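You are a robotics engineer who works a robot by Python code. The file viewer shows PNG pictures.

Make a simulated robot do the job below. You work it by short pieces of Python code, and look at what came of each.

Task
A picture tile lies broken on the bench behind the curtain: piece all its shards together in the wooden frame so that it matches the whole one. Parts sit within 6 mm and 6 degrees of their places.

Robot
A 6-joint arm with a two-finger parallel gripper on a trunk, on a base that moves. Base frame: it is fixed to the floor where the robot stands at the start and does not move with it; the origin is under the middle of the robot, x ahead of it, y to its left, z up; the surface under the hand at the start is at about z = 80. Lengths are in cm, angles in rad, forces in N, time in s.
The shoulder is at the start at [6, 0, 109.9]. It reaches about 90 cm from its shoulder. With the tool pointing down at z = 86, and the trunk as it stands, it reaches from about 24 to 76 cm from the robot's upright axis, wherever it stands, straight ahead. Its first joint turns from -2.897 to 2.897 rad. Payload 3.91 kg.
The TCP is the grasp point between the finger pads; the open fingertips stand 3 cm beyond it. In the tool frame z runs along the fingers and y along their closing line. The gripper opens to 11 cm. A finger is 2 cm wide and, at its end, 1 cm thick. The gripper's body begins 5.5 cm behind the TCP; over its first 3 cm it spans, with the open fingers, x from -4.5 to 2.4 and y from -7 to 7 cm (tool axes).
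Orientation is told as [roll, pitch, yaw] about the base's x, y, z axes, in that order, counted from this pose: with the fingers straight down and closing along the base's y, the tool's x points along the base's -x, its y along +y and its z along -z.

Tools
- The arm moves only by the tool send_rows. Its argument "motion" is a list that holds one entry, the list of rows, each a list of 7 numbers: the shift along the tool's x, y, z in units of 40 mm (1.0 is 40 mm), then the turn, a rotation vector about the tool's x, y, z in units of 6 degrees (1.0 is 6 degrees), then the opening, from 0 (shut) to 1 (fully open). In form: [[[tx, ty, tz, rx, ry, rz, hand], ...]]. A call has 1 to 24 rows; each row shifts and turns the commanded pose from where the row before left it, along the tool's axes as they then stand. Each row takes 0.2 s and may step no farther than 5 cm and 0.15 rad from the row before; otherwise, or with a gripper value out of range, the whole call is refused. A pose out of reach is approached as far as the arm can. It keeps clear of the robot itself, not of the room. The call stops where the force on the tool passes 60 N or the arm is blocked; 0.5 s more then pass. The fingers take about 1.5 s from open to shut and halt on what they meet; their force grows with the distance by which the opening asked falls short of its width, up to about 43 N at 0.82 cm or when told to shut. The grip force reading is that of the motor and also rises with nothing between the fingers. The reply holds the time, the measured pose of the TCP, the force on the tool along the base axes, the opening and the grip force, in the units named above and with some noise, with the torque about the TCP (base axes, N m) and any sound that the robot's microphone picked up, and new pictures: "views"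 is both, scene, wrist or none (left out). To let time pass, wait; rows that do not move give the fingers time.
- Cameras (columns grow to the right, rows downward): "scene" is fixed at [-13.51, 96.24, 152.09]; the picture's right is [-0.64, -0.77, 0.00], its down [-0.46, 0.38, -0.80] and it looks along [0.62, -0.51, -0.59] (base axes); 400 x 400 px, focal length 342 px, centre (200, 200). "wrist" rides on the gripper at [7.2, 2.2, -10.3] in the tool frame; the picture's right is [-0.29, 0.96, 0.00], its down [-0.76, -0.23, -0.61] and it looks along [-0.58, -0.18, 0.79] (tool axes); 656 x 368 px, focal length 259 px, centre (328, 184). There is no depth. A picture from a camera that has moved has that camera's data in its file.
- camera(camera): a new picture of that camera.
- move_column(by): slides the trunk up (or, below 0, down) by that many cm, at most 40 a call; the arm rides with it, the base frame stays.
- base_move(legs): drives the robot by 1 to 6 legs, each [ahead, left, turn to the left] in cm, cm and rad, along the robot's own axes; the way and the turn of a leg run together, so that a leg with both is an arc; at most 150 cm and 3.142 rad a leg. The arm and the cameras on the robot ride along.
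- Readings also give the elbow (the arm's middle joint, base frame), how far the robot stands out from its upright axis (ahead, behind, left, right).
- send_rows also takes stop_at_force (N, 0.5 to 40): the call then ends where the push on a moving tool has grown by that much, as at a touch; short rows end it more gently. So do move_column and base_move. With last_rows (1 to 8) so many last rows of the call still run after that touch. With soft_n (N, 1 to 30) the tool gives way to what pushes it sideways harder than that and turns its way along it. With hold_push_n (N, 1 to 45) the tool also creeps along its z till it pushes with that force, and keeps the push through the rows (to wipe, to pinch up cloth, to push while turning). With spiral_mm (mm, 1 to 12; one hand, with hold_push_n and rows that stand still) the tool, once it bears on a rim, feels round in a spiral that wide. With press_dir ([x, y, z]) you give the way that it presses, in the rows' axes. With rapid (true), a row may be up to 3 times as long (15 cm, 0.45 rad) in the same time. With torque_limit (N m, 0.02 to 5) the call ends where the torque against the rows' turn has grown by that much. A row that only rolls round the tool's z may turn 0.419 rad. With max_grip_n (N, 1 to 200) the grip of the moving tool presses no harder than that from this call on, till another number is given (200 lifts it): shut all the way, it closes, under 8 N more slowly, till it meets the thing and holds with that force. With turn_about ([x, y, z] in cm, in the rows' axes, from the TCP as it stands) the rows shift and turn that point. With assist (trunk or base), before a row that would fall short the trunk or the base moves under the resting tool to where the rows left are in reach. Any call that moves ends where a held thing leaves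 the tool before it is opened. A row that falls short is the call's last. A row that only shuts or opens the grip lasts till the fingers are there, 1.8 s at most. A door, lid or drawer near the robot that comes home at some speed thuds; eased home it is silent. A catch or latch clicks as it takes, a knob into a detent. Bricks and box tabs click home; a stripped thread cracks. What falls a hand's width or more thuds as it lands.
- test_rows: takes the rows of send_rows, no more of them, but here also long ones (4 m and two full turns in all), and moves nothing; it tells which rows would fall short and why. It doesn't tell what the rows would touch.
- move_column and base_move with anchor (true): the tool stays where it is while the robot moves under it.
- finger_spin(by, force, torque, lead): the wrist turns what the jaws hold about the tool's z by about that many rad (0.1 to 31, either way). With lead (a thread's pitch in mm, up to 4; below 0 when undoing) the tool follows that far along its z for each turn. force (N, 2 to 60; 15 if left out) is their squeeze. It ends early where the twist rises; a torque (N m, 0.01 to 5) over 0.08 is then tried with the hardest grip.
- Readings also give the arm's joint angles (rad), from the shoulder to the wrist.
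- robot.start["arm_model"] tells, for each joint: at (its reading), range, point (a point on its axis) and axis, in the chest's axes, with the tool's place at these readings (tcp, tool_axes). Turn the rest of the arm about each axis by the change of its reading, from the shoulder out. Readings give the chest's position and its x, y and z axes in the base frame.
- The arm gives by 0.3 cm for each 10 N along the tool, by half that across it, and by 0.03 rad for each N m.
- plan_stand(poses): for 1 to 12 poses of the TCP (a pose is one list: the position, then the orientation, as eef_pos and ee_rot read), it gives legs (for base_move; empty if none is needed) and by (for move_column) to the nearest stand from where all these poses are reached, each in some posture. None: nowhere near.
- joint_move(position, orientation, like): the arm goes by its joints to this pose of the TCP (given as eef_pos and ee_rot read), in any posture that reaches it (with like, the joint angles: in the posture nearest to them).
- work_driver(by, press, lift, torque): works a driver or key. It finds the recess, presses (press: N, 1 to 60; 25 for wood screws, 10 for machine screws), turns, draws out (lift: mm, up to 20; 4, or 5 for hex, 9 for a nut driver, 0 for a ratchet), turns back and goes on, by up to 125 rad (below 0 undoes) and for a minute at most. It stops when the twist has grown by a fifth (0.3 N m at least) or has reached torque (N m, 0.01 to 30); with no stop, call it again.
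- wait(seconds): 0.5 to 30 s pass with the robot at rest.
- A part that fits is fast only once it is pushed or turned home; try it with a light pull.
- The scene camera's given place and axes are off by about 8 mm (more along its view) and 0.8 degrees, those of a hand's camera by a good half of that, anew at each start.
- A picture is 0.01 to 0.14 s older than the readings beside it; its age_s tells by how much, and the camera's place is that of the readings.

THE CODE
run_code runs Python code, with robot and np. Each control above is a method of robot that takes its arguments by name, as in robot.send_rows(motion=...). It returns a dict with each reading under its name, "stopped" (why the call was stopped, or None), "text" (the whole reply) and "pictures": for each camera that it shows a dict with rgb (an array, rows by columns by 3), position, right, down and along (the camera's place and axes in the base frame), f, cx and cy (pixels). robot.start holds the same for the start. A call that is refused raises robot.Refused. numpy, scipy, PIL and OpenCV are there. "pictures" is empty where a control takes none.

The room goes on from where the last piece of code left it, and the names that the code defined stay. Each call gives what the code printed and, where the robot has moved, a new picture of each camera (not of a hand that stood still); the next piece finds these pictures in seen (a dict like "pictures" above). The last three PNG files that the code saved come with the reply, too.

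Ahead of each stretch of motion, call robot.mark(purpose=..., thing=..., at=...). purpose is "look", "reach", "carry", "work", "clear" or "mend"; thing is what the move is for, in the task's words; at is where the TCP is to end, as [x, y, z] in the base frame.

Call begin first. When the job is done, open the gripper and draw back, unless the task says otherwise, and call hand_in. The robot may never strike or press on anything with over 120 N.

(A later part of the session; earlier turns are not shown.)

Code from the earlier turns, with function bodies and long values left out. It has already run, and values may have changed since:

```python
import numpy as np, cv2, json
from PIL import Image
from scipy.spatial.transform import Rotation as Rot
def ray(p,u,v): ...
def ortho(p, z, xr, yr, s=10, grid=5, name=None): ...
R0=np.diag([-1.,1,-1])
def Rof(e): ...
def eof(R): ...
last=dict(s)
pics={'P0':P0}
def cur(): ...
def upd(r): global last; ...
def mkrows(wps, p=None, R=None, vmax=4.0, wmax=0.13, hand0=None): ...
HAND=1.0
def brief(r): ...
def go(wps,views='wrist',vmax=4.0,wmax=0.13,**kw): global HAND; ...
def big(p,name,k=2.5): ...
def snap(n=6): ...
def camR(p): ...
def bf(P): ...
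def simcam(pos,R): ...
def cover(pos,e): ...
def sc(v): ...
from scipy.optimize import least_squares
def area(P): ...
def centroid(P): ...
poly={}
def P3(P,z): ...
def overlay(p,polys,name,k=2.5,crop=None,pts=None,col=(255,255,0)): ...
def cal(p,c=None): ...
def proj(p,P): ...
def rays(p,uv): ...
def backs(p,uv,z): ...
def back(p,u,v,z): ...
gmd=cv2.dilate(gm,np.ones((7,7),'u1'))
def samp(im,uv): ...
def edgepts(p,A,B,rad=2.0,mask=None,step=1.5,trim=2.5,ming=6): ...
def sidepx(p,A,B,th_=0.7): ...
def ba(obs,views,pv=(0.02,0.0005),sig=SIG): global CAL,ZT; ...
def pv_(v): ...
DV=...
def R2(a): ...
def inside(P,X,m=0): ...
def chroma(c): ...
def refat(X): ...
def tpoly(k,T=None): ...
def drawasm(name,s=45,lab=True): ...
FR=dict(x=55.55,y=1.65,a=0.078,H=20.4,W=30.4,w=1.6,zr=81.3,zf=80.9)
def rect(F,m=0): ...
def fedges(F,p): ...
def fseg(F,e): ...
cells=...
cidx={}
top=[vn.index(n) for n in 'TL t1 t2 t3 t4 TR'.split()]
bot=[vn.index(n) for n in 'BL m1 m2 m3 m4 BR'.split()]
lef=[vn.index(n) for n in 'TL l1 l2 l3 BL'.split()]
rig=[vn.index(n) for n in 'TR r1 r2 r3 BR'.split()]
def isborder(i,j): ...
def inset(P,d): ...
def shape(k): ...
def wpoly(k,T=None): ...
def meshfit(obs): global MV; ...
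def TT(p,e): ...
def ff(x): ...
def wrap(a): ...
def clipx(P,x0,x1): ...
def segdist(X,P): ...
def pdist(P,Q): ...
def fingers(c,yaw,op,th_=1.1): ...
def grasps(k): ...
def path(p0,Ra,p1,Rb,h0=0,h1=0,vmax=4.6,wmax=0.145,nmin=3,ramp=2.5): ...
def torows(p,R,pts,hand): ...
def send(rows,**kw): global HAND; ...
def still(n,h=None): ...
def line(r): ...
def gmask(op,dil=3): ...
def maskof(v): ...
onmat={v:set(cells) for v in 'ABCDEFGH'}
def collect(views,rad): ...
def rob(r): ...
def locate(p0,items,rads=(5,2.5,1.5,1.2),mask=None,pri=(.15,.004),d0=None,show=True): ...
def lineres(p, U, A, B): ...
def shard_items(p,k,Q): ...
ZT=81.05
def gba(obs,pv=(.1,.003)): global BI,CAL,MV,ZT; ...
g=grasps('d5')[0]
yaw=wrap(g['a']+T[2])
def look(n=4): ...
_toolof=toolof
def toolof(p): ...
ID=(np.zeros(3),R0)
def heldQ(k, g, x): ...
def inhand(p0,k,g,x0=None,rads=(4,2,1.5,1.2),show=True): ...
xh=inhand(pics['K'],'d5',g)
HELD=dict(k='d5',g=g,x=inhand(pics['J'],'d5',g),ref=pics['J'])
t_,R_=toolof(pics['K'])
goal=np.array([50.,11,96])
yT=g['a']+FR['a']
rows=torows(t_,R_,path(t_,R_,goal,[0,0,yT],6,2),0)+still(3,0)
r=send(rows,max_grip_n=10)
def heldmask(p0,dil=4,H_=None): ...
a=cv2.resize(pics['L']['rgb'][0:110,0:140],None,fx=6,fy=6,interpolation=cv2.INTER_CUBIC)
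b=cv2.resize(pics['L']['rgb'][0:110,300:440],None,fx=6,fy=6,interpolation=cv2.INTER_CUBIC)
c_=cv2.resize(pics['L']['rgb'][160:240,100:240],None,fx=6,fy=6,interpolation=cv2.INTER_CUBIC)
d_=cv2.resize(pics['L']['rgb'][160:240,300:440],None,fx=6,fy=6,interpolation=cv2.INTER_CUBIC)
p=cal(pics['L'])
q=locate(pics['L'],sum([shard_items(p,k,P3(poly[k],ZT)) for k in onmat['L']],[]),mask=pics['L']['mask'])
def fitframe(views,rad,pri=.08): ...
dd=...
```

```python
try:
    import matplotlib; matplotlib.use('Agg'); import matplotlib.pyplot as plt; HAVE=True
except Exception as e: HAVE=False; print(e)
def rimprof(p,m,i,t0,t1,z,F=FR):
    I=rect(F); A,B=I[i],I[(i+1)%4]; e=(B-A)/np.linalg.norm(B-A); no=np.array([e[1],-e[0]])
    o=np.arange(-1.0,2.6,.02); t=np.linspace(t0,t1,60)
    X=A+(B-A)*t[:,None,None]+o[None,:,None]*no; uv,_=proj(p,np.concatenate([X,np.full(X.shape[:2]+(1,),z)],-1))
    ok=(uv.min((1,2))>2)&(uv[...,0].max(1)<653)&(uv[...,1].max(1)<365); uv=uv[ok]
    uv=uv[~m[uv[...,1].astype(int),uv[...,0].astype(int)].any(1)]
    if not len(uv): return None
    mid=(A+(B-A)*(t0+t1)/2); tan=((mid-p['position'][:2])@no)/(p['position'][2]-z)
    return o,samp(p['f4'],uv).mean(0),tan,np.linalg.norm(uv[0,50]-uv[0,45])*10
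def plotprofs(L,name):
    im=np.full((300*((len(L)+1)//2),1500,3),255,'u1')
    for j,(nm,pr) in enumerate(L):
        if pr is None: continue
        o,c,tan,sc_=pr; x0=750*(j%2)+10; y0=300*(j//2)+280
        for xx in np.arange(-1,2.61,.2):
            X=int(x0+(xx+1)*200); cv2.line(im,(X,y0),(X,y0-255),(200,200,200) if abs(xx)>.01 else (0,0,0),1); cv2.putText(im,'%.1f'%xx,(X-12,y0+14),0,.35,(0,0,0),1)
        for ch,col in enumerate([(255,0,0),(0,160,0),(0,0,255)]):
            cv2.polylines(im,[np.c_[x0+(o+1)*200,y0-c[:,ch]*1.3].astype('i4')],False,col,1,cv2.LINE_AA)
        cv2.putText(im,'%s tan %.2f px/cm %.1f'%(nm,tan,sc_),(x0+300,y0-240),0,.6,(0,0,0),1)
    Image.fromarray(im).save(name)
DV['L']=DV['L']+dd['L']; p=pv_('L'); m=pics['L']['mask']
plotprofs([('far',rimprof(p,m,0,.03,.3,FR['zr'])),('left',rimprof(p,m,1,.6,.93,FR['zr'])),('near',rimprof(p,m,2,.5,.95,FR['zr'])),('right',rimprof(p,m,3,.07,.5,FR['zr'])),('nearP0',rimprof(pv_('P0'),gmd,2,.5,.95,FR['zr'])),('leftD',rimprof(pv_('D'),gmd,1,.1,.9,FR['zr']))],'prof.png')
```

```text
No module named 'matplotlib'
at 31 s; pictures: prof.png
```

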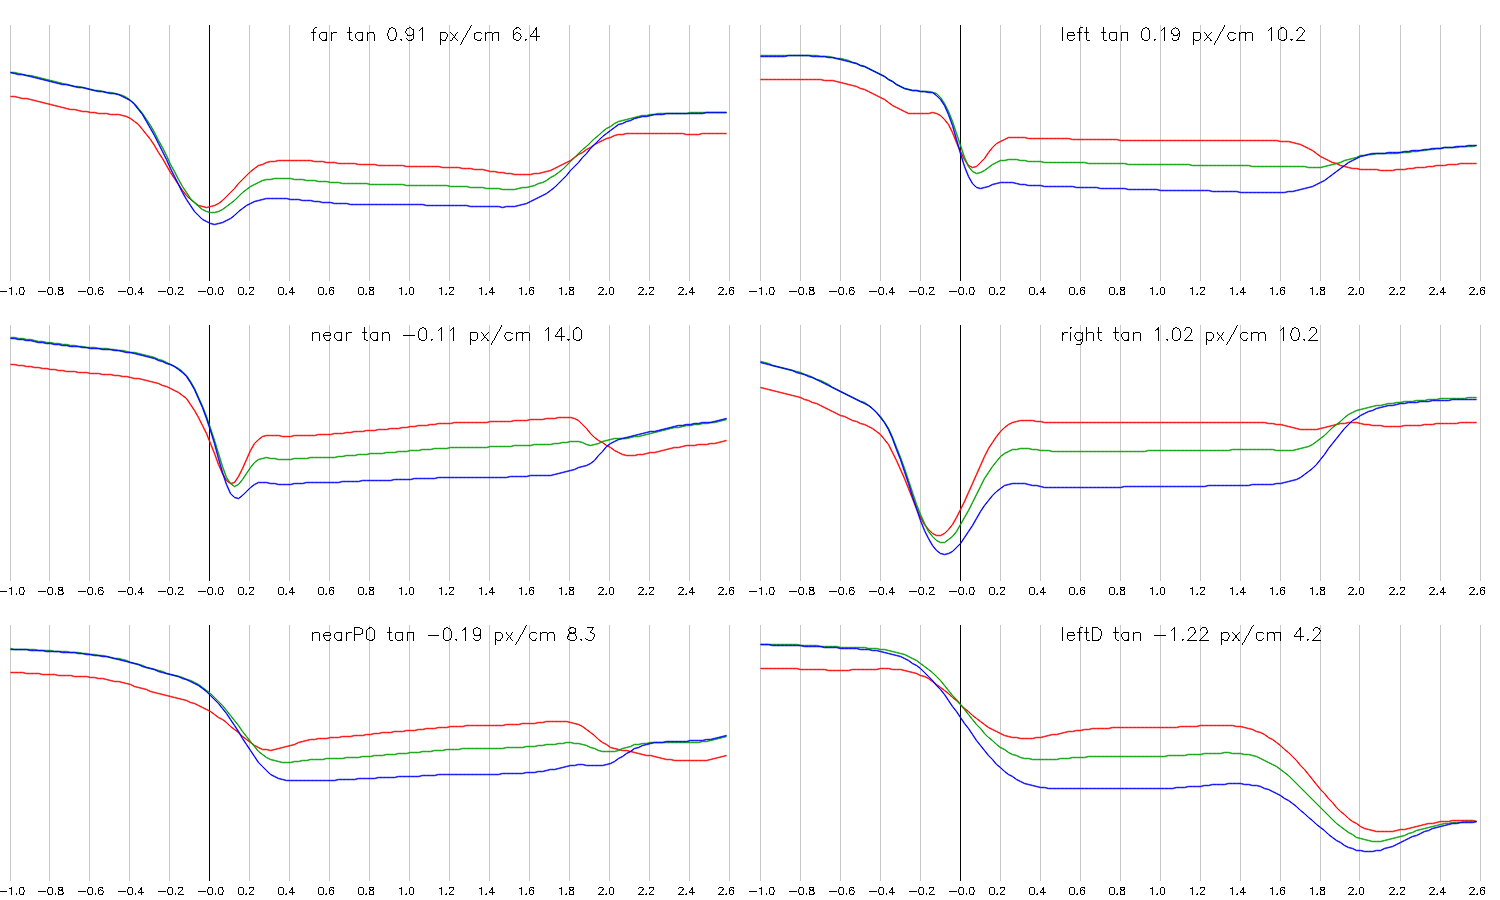

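```python
TH=0.79
CM={k:centroid(shape(k)) for k in cells}
def shp(k,D):  # outline in frame coordinates for offset D=(da,db,turn about own centroid)
    S=shape(k); return (S-CM[k])@R2(D[2]).T+CM[k]+D[:2]
JOINTS=[]; BORD=[]
for k in cells:
    ii=cidx[k]
    for i in range(len(ii)):
        a,b=ii[i],ii[(i+1)%len(ii)]
        if isborder(a,b): BORD.append((k,i,[j for j,s_ in enumerate((top,lef,bot,rig)) if a in s_ and b in s_][0]))
        for o in cells:
            jj=cidx[o]
            for j in range(len(jj)):
                if o>k and jj[j]==b and jj[(j+1)%len(jj)]==a: JOINTS.append((k,i,o,j))
def gaps(D,SH=None):
    SH=SH or {k:shape(k) for k in cells}
    P={k:(SH[k]-CM[k])@R2(D[k][2]).T+CM[k]+D[k][:2] for k in cells}; J=[]; B=[]
    for k,i,o,j in JOINTS:
        A,B_=P[k][i],P[k][(i+1)%len(P[k])]; e=(B_-A)/np.linalg.norm(B_-A); n=np.array([e[1],-e[0]])
        J.append([(P[o][j]-A)@n,(P[o][(j+1)%len(P[o])]-A)@n])
    for k,i,sd in BORD:
        E=P[k][[i,(i+1)%len(P[k])]]
        B.append([FR['H']/2-E[:,0],FR['W']/2-E[:,1],FR['H']/2+E[:,0],FR['W']/2+E[:,1]][sd]+RIM[sd])
    return np.array(J),np.array(B)
RIM=[.08,.08,.08,.08]
PL={}
def layout(show=True):
    free=[k for k in cells if k not in PL]; SH={k:shape(k) for k in cells}
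    def f(x):
        D=dict(PL); D.update(zip(free,x.reshape(-1,3))); J,B=gaps(D,SH)
        wb=np.array([[0,0,.06,.1][sd] for _,_,sd in BORD])[:,None]
        return np.r_[np.exp(-(J.ravel()-.1)/.08),np.exp(-((B-wb).ravel()-.1)/.08),(x.reshape(-1,3)*[1,1,25]).ravel()*.7]
    o=least_squares(f,np.zeros(3*len(free))); D=dict(PL); D.update(zip(free,o.x.reshape(-1,3)))
    J,B=gaps(D,SH)
    if show: print('joints min %.2f med %.2f; border'%(J.min(),np.median(J)),[round(float(min(b.min() for b,(_,_,s2) in zip(B,BORD) if s2==sd)),2) for sd in range(4)])
    return D
LAY=layout()
for k in LAY: print(k,LAY[k].round(3),end='; ')
def F2W(X): return X@R2(FR['a']).T+[FR['x'],FR['y']]
def placepose(H_,D,lift):
    """tool pose that puts the held shard level at frame offset D, its underside lift above the floor"""
    k,g,x=H_['k'],H_['g'],H_['x']
    c=F2W((g['c']-CM[k])@R2(D[2]).T+CM[k]+D[:2]); a=FR['a']+D[2]+g['a']-g.get('flip',0)-x[5]
    return np.r_[c-R2(a)@x[:2],FR['zf']+TH+lift-x[2]],a
# commanded-pose bookkeeping
t_,R_=pv_('L')['tool']; CMD=TT(t_,R_); HIST=[]
def send(rows,**kw):
    global HAND,CMD
    for i in range(0,len(rows),24):
        r=upd(robot.send_rows(motion=[rows[i:i+24]],views='none',**kw))
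        if r['stopped']: print('STOPPED',r['stopped']); CMD=TT(*cur()); HIST.append(None); break
        for w in rows[i:i+24]:
            d=np.eye(4); d[:3,3]=np.array(w[:3])*4; d[:3,:3]=Rot.from_rotvec(np.array(w[3:6])*np.radians(6)).as_matrix(); CMD=CMD@d
    HAND=rows[-1][6]; return r
def note(nm,q):
    t,R=q['tool']; HIST.append((nm,CMD.copy(),TT(t,R)))
    print(nm,'tool',t.round(3),eof(R).round(4),'-cmd',(t-CMD[:3,3]).round(3),Rot.from_matrix(R@CMD[:3,:3].T).as_rotvec().round(4))
HELD['x'][3:]=0; HELD['x'][1]=0
goal,yT=placepose(HELD,LAY['d5']+[0,-.3,0],1.2); print(goal,yT)
robot.mark(purpose='carry',thing='shard',at=[float(goal[0]),float(goal[1]),84.4])
r=send(torows(t_,R_,path(t_,R_,goal,[0,0,yT],0,3,vmax=3),0)+still(3,0),max_grip_n=10); line(r)
pics['M']=look(6); pics['M']['mask']=gmask(6.91)|heldmask(pics['M']); onmat['M']=onmat['L']
def frame_items(p):
    return [(*fseg(FR,e),1,.3 if e[0]=='in' else -.1) for e in fedges(FR,p)]
q=locate(pics['M'],frame_items(cal(pics['M'])),mask=pics['M']['mask'],pri=(.1,.002)); DV['M']=q['d']; note('M',q)
overlay(q,[P3(rect(FR),FR['zf']),P3(rect(FR,FR['w']),FR['zr'])],'h.png')
```

```text
joints min 0.08 med 0.10; border [0.06, 0.09, 0.13, 0.19]
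c2 [-0.07  -0.021 -0.   ]; c5 [-0.044  0.009 -0.   ]; a3 [-0.054  0.025  0.001]; c1 [-0.051  0.063  0.001]; d4 [-0.052  0.109  0.   ]; d5 [-0.014 -0.005 -0.   ]; d1 [ 0.018  0.036 -0.   ]; d3 [0.004 0.074 0.001]; b2 [0.002 0.11  0.002]; a5 [0.006 0.114 0.001]; b4 [ 0.045 -0.008 -0.001]; d2 [ 0.058 -0.009 -0.   ]; c4 [0.059 0.041 0.001]; a2 [0.053 0.074 0.001]; c3 [0.06  0.112 0.001]; a4 [ 0.11  -0.012 -0.   ]; b5 [0.109 0.037 0.   ]; a1 [0.111 0.07  0.001]; b3 [0.109 0.09  0.001]; b1 [ 0.134  0.108 -0.001]; [55.6511153  13.11835619 85.62238609] 0.28403689498721235
t 33.0 None [55.57, 13.04, 85.58] [0.006, 0.002, 0.287] F [-0.32, -0.24, -0.62] w 6.91 10.6 
locate [ 0.0078 -0.071   0.101   0.0041  0.0048  0.0034] n 446 rms 0.327 sd [0.0259 0.0102 0.0238 0.0008 0.0015 0.0008]
M tool [55.603 13.072 85.649] [0.0109 0.0046 0.2915] -cmd [-0.048 -0.046  0.027] [0.0092 0.0075 0.0074]
at 33 s; pictures: scene, wrist, h.png
```

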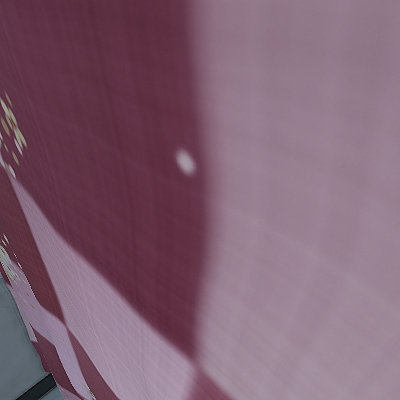

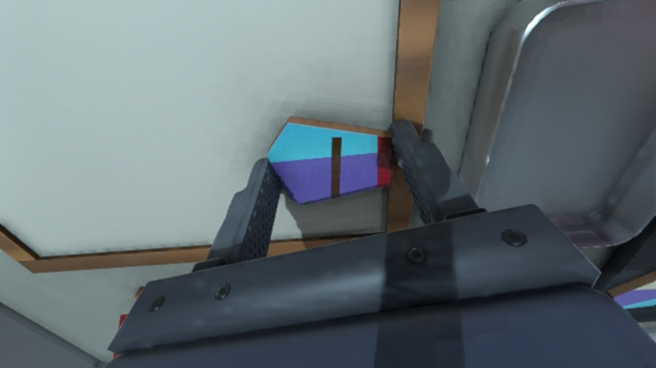

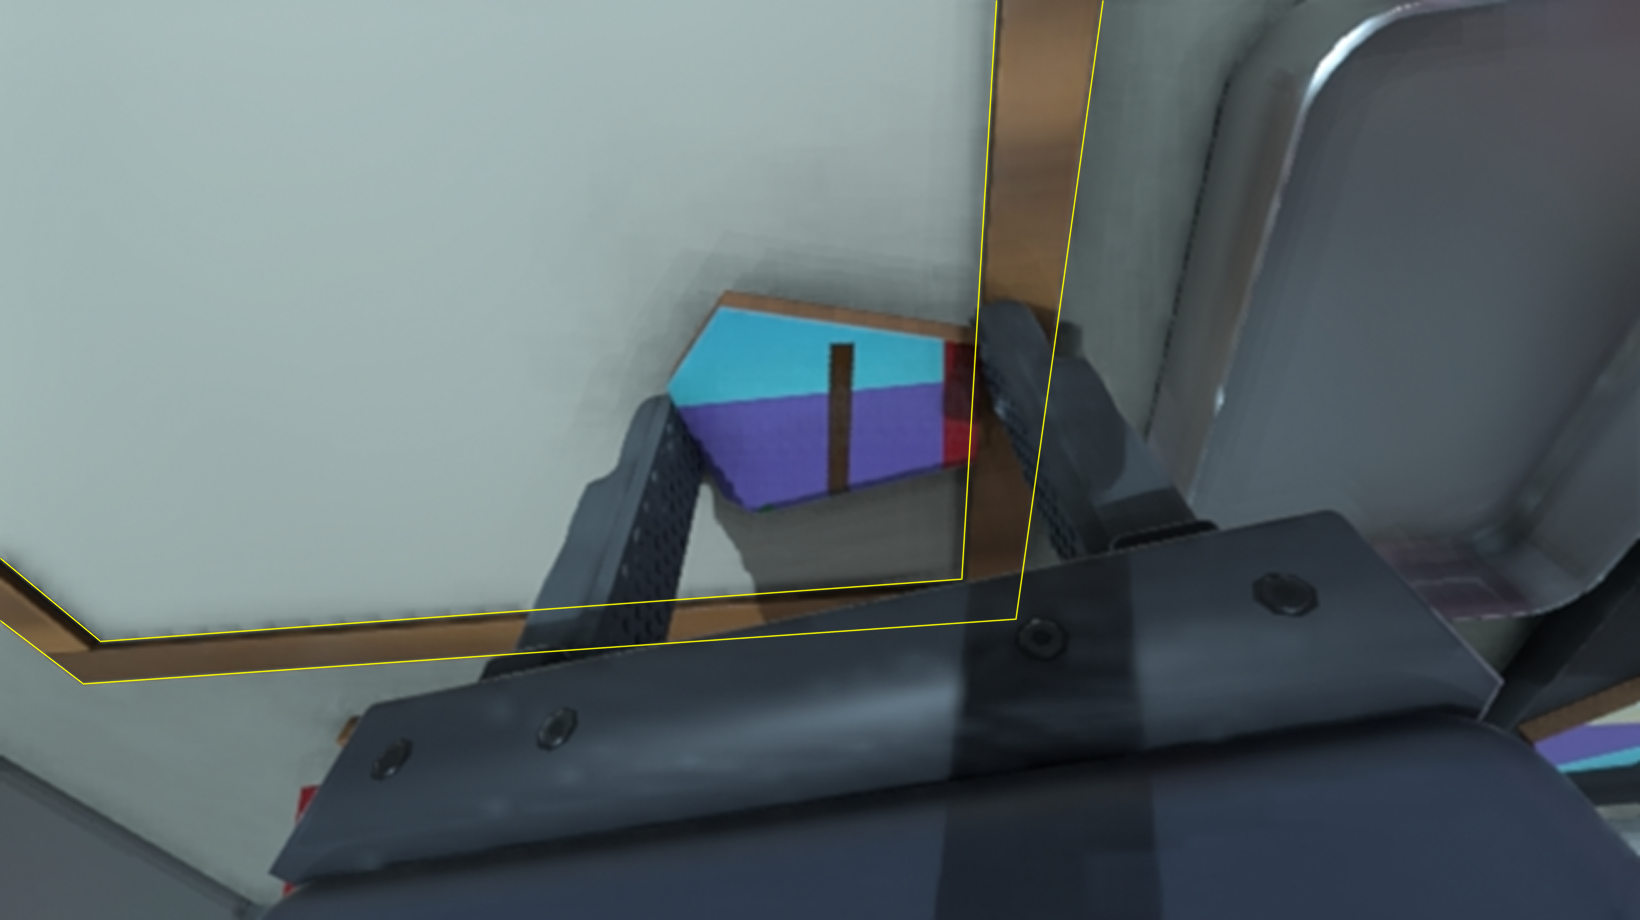

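```python
DV['M']=np.zeros(6)
dd=fitframe(['P0','A','B','C','D','L','M'],2.5); DV['M']=dd['M']
p=pv_('M'); m=pics['M']['mask']; print(dd['M'].round(4),dd['L'].round(4))
plotprofs([('far',rimprof(p,m,0,.03,.4,FR['zr'])),('left',rimprof(p,m,1,.55,.8,FR['zr'])),('right',rimprof(p,m,3,.6,.95,FR['zr'])),('far2',rimprof(p,m,0,.7,.8,FR['zr']))],'prof.png')
a=cv2.resize(pics['M']['rgb'][0:130,350:470],None,fx=7,fy=7,interpolation=cv2.INTER_CUBIC)
b=cv2.resize(pics['M']['rgb'][180:310,0:120],None,fx=7,fy=7,interpolation=cv2.INTER_CUBIC)
Image.fromarray(np.hstack([b,a])).save('fr2.png')
```

```text
{'x': 55.305, 'y': 1.672, 'a': 0.085, 'H': 20.007, 'W': 30.127, 'w': 1.806, 'zr': 81.339, 'zf': 80.955} [0.048 0.045 0.001 0.039 0.058 0.019 0.065 0.065]
[ 0.0425 -0.0204 -0.0194  0.0011  0.0002  0.0006] [-0.0228  0.003  -0.0017 -0.0001 -0.0003  0.0002]
at 33 s; pictures: prof.png, fr2.png
```

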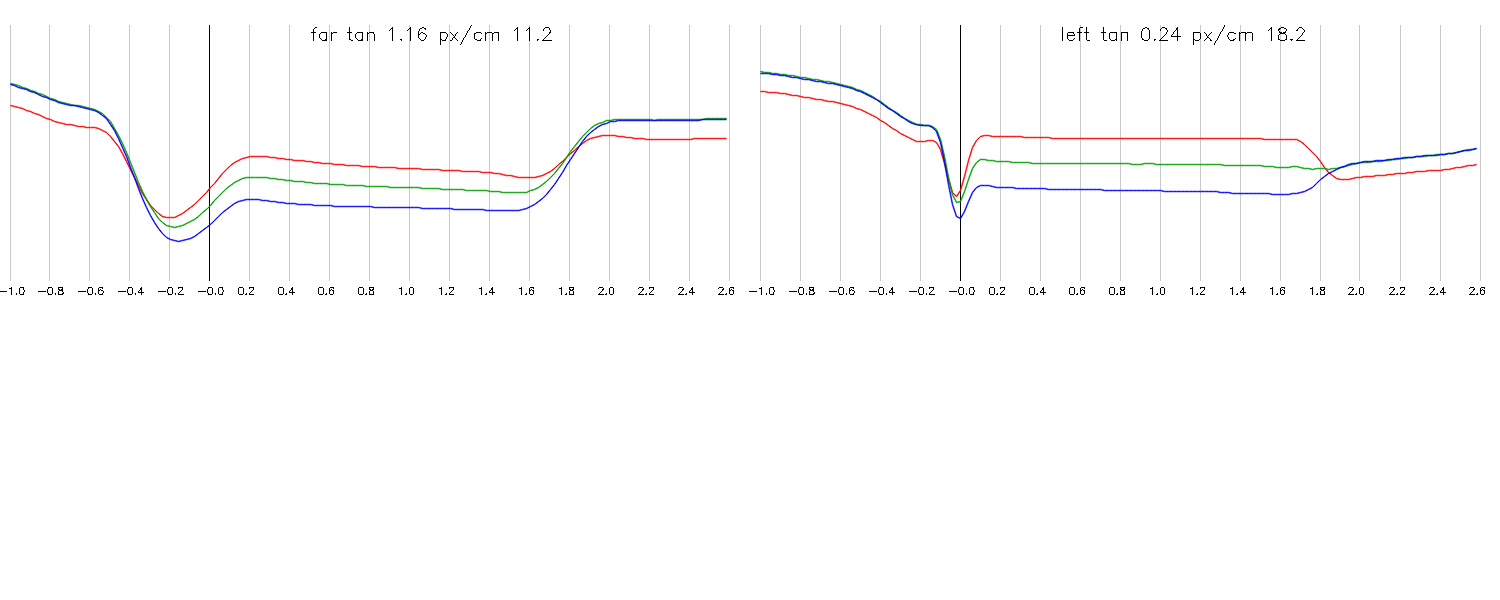

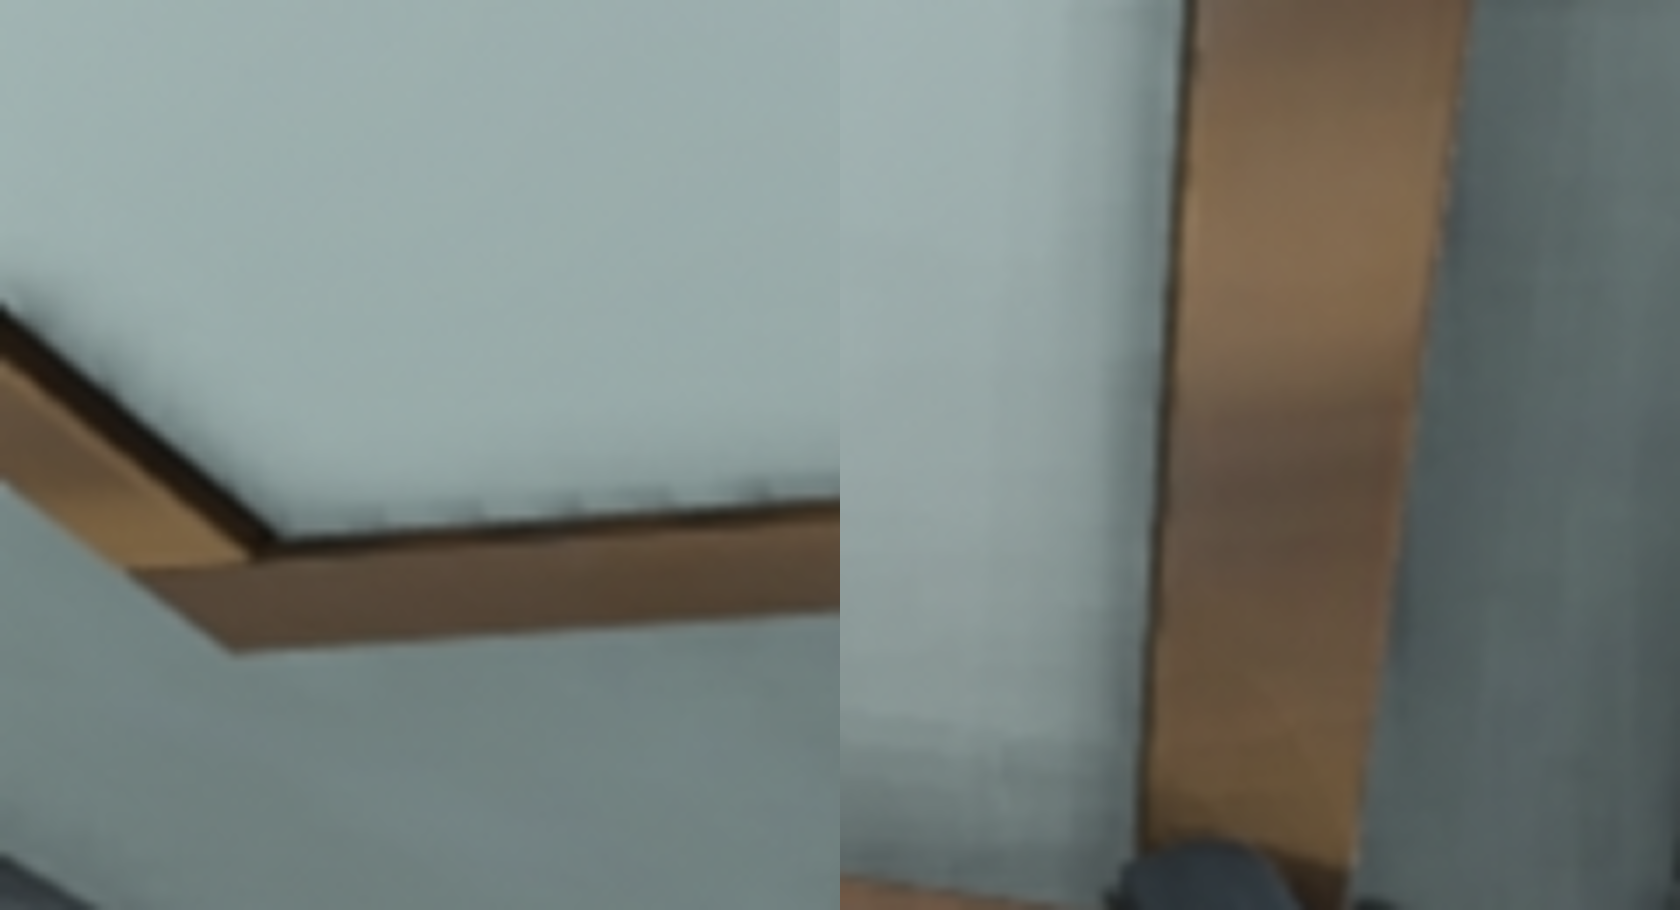

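```python
def chan(p):
    q=dict(p); f=p['f4']; q['f4']=np.ascontiguousarray((f[...,0]-f[...,2])*1.5); return q
def fsegs(F):
    I=P3(rect(F),F['zr']); O=P3(rect(F,F['w']),F['zr'])
    return [(I[i],I[(i+1)%4]) for i in range(4)]+[(O[i],O[(i+1)%4]) for i in range(4)]
def fitframe(views,rad,pri=.08):
    ob=[]
    for v in views:
        p=chan(pv_(v))
        for j,(A,B) in enumerate(fsegs(FR)):
            uv,g_=edgepts(p,A,B,rad,step=3,ming=10,mask=maskof(v))
            e=(B-A)/np.linalg.norm(B-A); vis=((p['position']-A)@[e[1],-e[0],0])*(1 if j>3 else -1)>0
            if len(uv)>3: ob.append((v,j,uv,np.clip(g_/30,.2,1),int(vis)))
    ks=['x','y','a','H','W','w','zr']; vs=list(views); base={v:toolof(pics[v]) for v in vs}
    def f(x):
        F=dict(zip(ks,x)); out=[]; cams={}; S=fsegs(F)
        for j,v in enumerate(vs):
            d=x[9+6*j:][:6]; cams[v]=cal({'tool':(base[v][0]+d[:3],Rot.from_rotvec(d[3:]).as_matrix()@base[v][1])})
        for v,j,uv,w,vis in ob:
            A,B=S[j]; r=lineres(cams[v],uv,A[None],B[None])*(1 if j>3 else -1)-x[7+vis]
            out.append(rob(r*w/.3)*.4)
        return np.concatenate(out+[x[7:9]/.4,x[9:]/np.tile([pri]*3+[.002]*3,len(vs))])
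    o=least_squares(f,np.r_[[FR[k] for k in ks],0,0,np.zeros(6*len(vs))],x_scale='jac')
    FR.update(zip(ks,o.x)); print({k:round(float(v),3) for k,v in FR.items()},o.x[7:9].round(2),np.sqrt(np.diag(np.linalg.inv(o.jac.T@o.jac)))[:9].round(3),np.sqrt(np.mean(o.fun**2)).round(3))
    global FB; FB=o.x[7:9]
    return {v:o.x[9+6*j:][:6] for j,v in enumerate(vs)}
DVkeep=dict(DV)
for rad in (2.5,2,1.5):
    dd=fitframe(['P0','A','B','C','D','L','M'],rad); DV.update(dd)
for v in dd: print(v,dd[v].round(4))
for v in 'ABCD': DV[v]=DVkeep[v]
overlay(pv_('L'),[P3(rect(FR),FR['zr']),P3(rect(FR,FR['w']),FR['zr'])],'h.png',k=3.8,crop=(0,0,430,240))
```

```text
{'x': 55.228, 'y': 1.663, 'a': 0.086, 'H': 20.106, 'W': 30.163, 'w': 1.807, 'zr': 81.367, 'zf': 80.955} [-0.1   0.24] [0.052 0.047 0.001 0.039 0.057 0.013 0.072 0.189 0.194] 0.259
{'x': 55.23, 'y': 1.663, 'a': 0.086, 'H': 20.106, 'W': 30.158, 'w': 1.809, 'zr': 81.37, 'zf': 80.955} [-0.13  0.24] [0.052 0.047 0.001 0.039 0.057 0.013 0.072 0.189 0.194] 0.25
{'x': 55.236, 'y': 1.662, 'a': 0.086, 'H': 20.109, 'W': 30.161, 'w': 1.807, 'zr': 81.369, 'zf': 80.955} [-0.12  0.24] [0.052 0.047 0.001 0.039 0.057 0.013 0.072 0.189 0.194] 0.238
P0 [ 0.0171  0.0458  0.0716  0.0009 -0.0008  0.0016]
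A [-0.108  -0.0409 -0.0957  0.0001  0.0033 -0.0018]
B [-0.0077  0.0168 -0.0098  0.0004  0.0003  0.0001]
C [ 0.0228 -0.0023  0.0257 -0.0001 -0.0008 -0.0002]
D [ 0.0077 -0.0082  0.018  -0.0001 -0.0005 -0.0005]
L [ 0.036  -0.02   -0.0088  0.0003 -0.0025  0.001 ]
M [ 0.032   0.0088 -0.001  -0.     -0.0001  0.0003]
at 33 s; pictures: h.png
```

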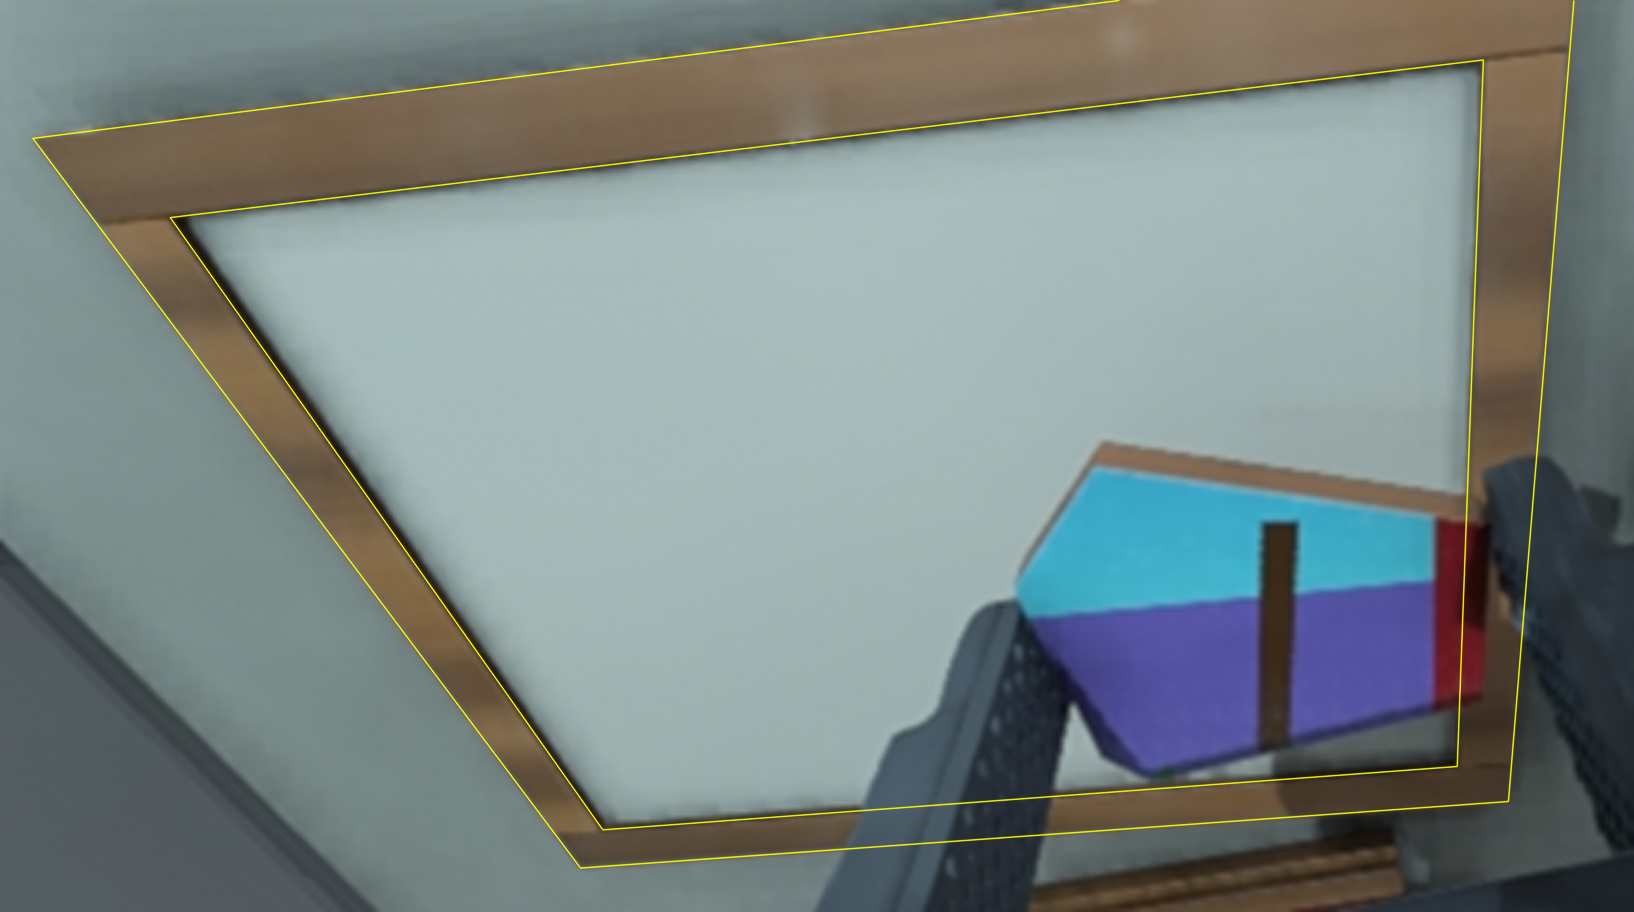

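```python
FR['zf']=81.0; RIM=[0,0,0,0]
def frame_items(p):
    out=[]
    for j,(A,B) in enumerate(fsegs(FR)):
        e=(B-A)/np.linalg.norm(B-A); vis=int(((p['position']-A)@[e[1],-e[0],0])*(1 if j>3 else -1)>0)
        out.append((A,B,1,FB[vis]*(1 if j>3 else -1)))
    return out
def W2F(X): return (X-[FR['x'],FR['y']])@R2(FR['a'])
def heldD(H_,t,R):
    """offset of the held shard in the frame, and heights of its underside corners over the floor"""
    k=H_['k']; Q=heldQ(k,H_['g'],H_['x'])@(R@R0.T).T+t; Q=Q-(R@R0.T)[:,2]*TH*.6
    P=W2F(Q[:,:2]); S=shape(k); a,b=S-S.mean(0),P-P.mean(0); an=np.arctan2((a[:,0]*b[:,1]-a[:,1]*b[:,0]).sum(),(a*b).sum())
    return np.r_[centroid(P)-CM[k],an],Q[:,2]-TH*.4-FR['zf']
LAY=layout(); print(LAY['d5'])
t_,R_=pv_('M')['tool']; HIST[-1]=('M',CMD.copy(),TT(t_,R_))
goal,yT=placepose(HELD,LAY['d5']+[0,-.3,0],0.12); print(goal,yT)
robot.mark(purpose='carry',thing='shard',at=[float(goal[0]),float(goal[1]+.3),float(goal[2])])
r=send(torows(t_,R_,path(t_,R_,goal,[0,0,yT],0,0,vmax=.6,ramp=1),0)+still(3,0),max_grip_n=10); line(r)
pics['N']=look(6); pics['N']['mask']=gmask(6.91)|heldmask(pics['N'])
q=locate(chan(pics['N']),frame_items(cal(pics['N'])),mask=pics['N']['mask'],pri=(.07,.002),rads=(3,2,1.5)); q['f4']=pics['N']['f4']; DV['N']=q['d']; note('N',q)
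D_,h_=heldD(HELD,*q['tool']); print(D_.round(3),h_.round(2),LAY['d5'].round(3))
overlay(q,[P3(rect(FR),FR['zr']),P3(rect(FR,FR['w']),FR['zr']),heldQ('d5',g,HELD['x'])@(q['tool'][1]@R0.T).T+q['tool'][0]],'h.png',k=6,crop=(220,80,480,240))
```

```text
joints min 0.07 med 0.09; border [0.06, 0.07, 0.12, 0.18]
[-0.01709733 -0.03041239 -0.0004191 ]
[55.57196681 13.07767809 84.55149992] 0.28471754568060464
t 34.3 None [55.42, 13.06, 84.77] [0.0, -0.001, 0.278] F [0.34, -0.17, -0.23] w 6.91 10.9 
locate [ 0.0685  0.072  -0.0674  0.0004 -0.0002  0.    ] n 315 rms 0.233 sd [0.0331 0.0131 0.0251 0.0011 0.0017 0.0011]
N tool [55.564 13.172 84.639] [ 0.0001 -0.0023  0.2794] -cmd [-0.034  0.133  0.012] [ 0.0058  0.0004 -0.001 ]
[-0.011 -0.237 -0.006] [0.21 0.2  0.2  0.21 0.21 0.21] [-0.017 -0.03  -0.   ]
at 34 s; pictures: scene, wrist, h.png
```

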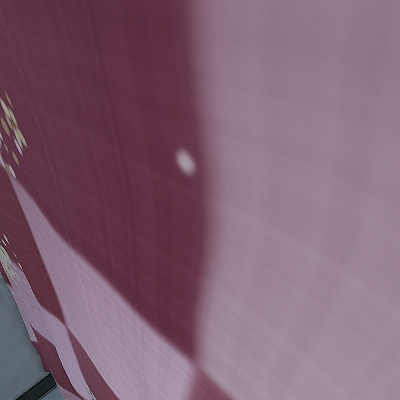

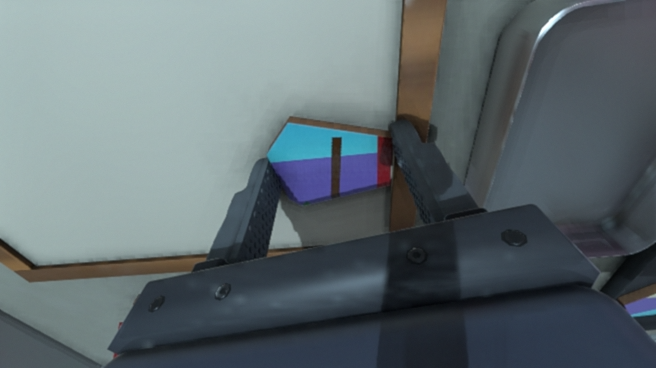

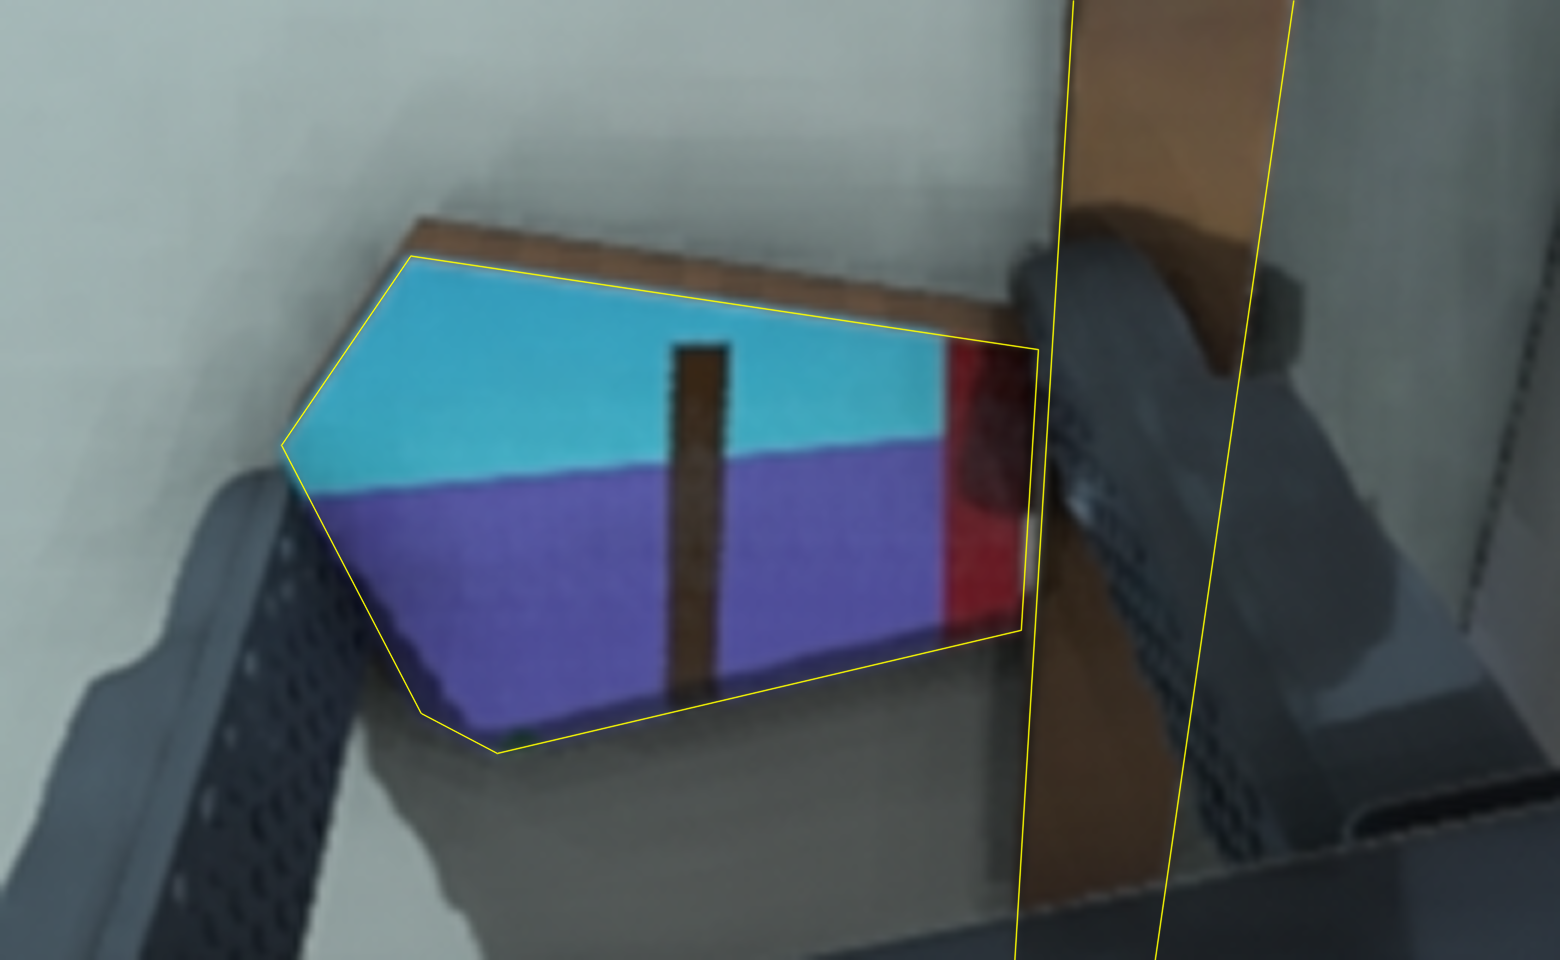

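```python
t_,R_=q['tool']; goal,yT=placepose(HELD,LAY['d5'],0.08); print(goal-t_,yT-eof(R_)[2])
r=send(torows(t_,R_,path(t_,R_,goal,[0,0,yT],0,0,vmax=.2,ramp=1,nmin=2),0)+still(3,0),max_grip_n=10); line(r)
pics['O']=look(6); pics['O']['mask']=gmask(6.91)|heldmask(pics['O'])
q=locate(chan(pics['O']),frame_items(cal(pics['O'])),mask=pics['O']['mask'],pri=(.07,.002),rads=(3,2,1.5)); q['f4']=pics['O']['f4']; DV['O']=q['d']; note('O',q)
D_,h_=heldD(HELD,*q['tool']); print(D_.round(3),h_.round(2),LAY['d5'].round(3))
overlay(q,[P3(rect(FR),FR['zr']),P3(rect(FR,FR['w']),FR['zr']),heldQ('d5',g,HELD['x'])@(q['tool'][1]@R0.T).T+q['tool'][0]],'h.png',k=6,crop=(220,80,480,240))
```

```text
[-0.01730163  0.2049778  -0.12751146] 0.005308514167888412
t 35.6 None [55.47, 13.21, 84.66] [0.002, 0.001, 0.288] F [-0.14, -0.77, 1.9] w 6.91 10.3 
locate [ 0.0417  0.0579 -0.0307  0.0004  0.0001 -0.    ] n 318 rms 0.252 sd [0.0319 0.0128 0.0252 0.0011 0.0017 0.001 ]
O tool [55.544 13.352 84.62 ] [ 0.0022 -0.0005  0.2887] -cmd [-0.036  0.109  0.122] [0.008  0.0006 0.003 ]
[-0.02  -0.045  0.004] [0.2  0.18 0.18 0.18 0.18 0.2 ] [-0.017 -0.03  -0.   ]
at 36 s; pictures: scene, wrist, h.png
```

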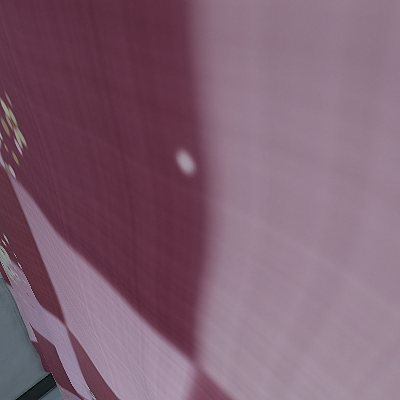

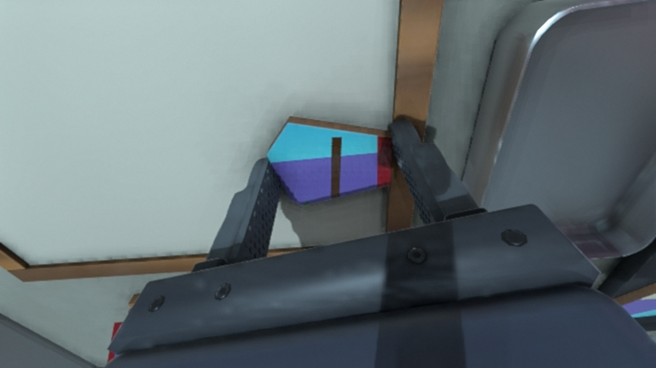

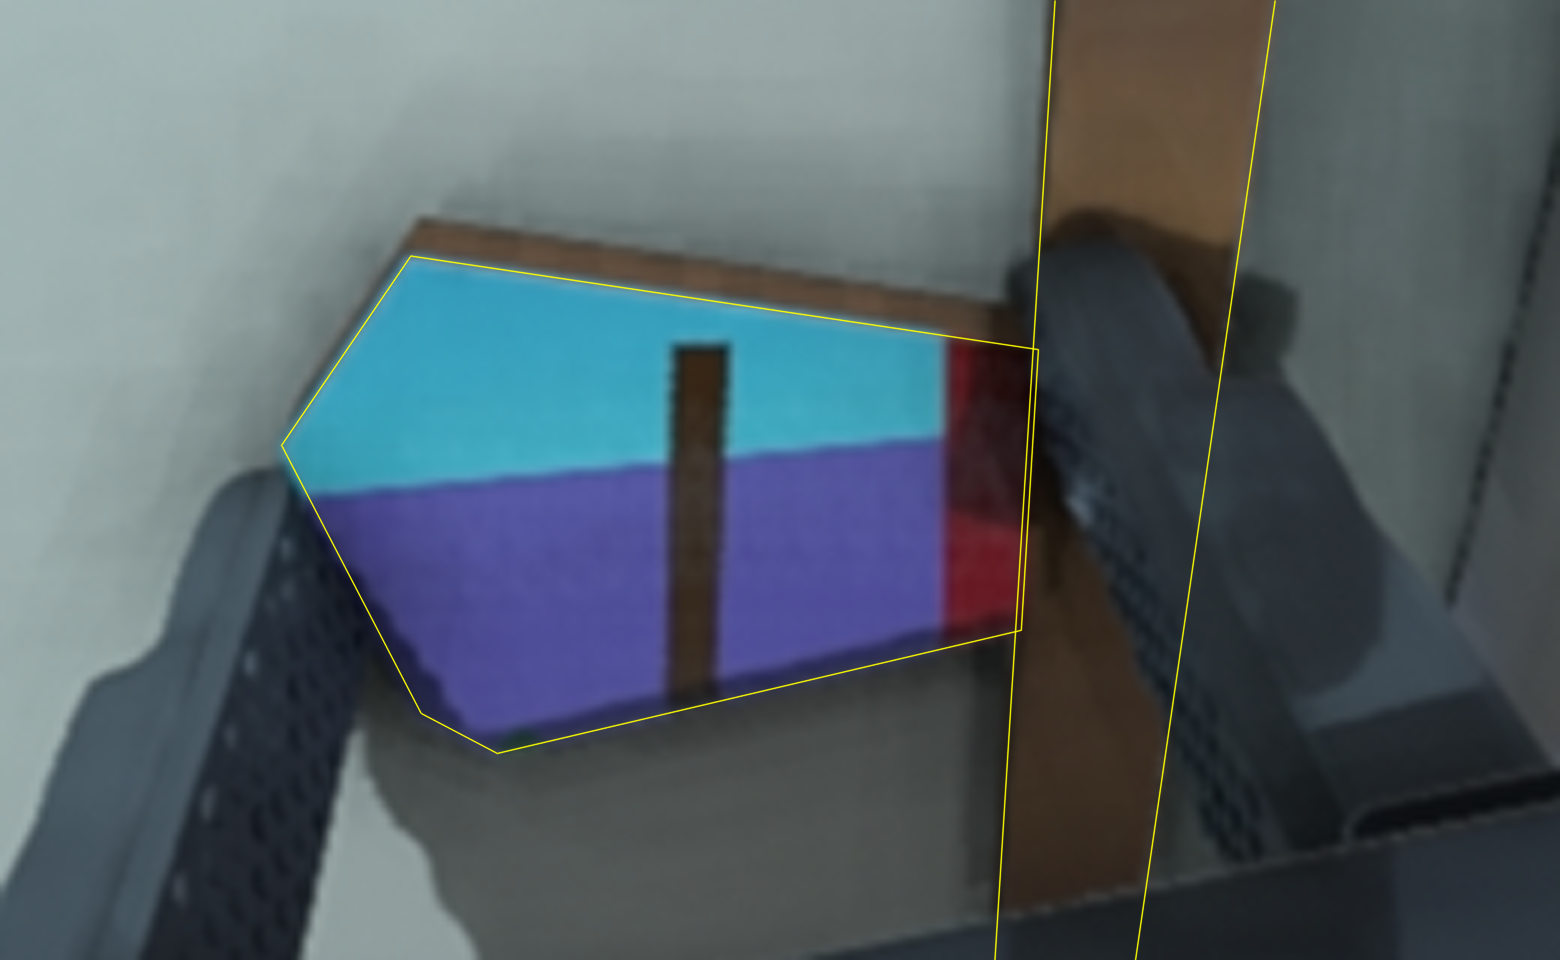

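```python
print(r['ft_torque'])
robot.mark(purpose='clear',thing='shard',at=[float(x) for x in q['tool'][0]])
op=(g['w']+.8)/11
r=send(still(1,op)+still(1,op),max_grip_n=10); line(r)
pics['Q']=look(6); pics['Q']['mask']=gmask(7.8)|heldmask(pics['Q'])
q=locate(chan(pics['Q']),frame_items(cal(pics['Q'])),mask=pics['Q']['mask'],pri=(.07,.002),rads=(3,2,1.5)); q['f4']=pics['Q']['f4']; DV['Q']=q['d']; note('Q',q)
xh=inhand(pics['Q'],'d5',g); xo=inhand(pics['O'],'d5',g)
overlay(q,[P3(rect(FR),FR['zr']),P3(rect(FR,FR['w']),FR['zr']),heldQ('d5',g,HELD['x'])@(q['tool'][1]@R0.T).T+q['tool'][0]],'h.png',k=6,crop=(220,80,480,240))
```

```text
[0.06, 0.04, 0.01]
t 36.4 None [55.4, 13.37, 84.88] [0.0, 0.007, 0.288] F [0.02, -0.45, 2.47] w 7.67 0.0 
locate [ 0.0497 -0.0088 -0.135   0.0012  0.0007  0.0002] n 320 rms 0.219 sd [0.0307 0.0125 0.0252 0.0012 0.0017 0.001 ]
Q tool [55.548 13.408 84.651] [0.0017 0.0064 0.2884] -cmd [-0.032  0.165  0.153] [0.0057 0.007  0.0027]
inhand [ 0.059 -0.053 -2.778 -0.025  0.053 -0.019] n 200 rms 0.194 sd [0.023 0.02  0.045 0.008 0.008 0.006]
inhand [ 0.105 -0.01  -2.822  0.012  0.074  0.002] n 175 rms 0.273 sd [0.033 0.019 0.067 0.015 0.01  0.011]
at 36 s; pictures: scene, wrist, h.png
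```

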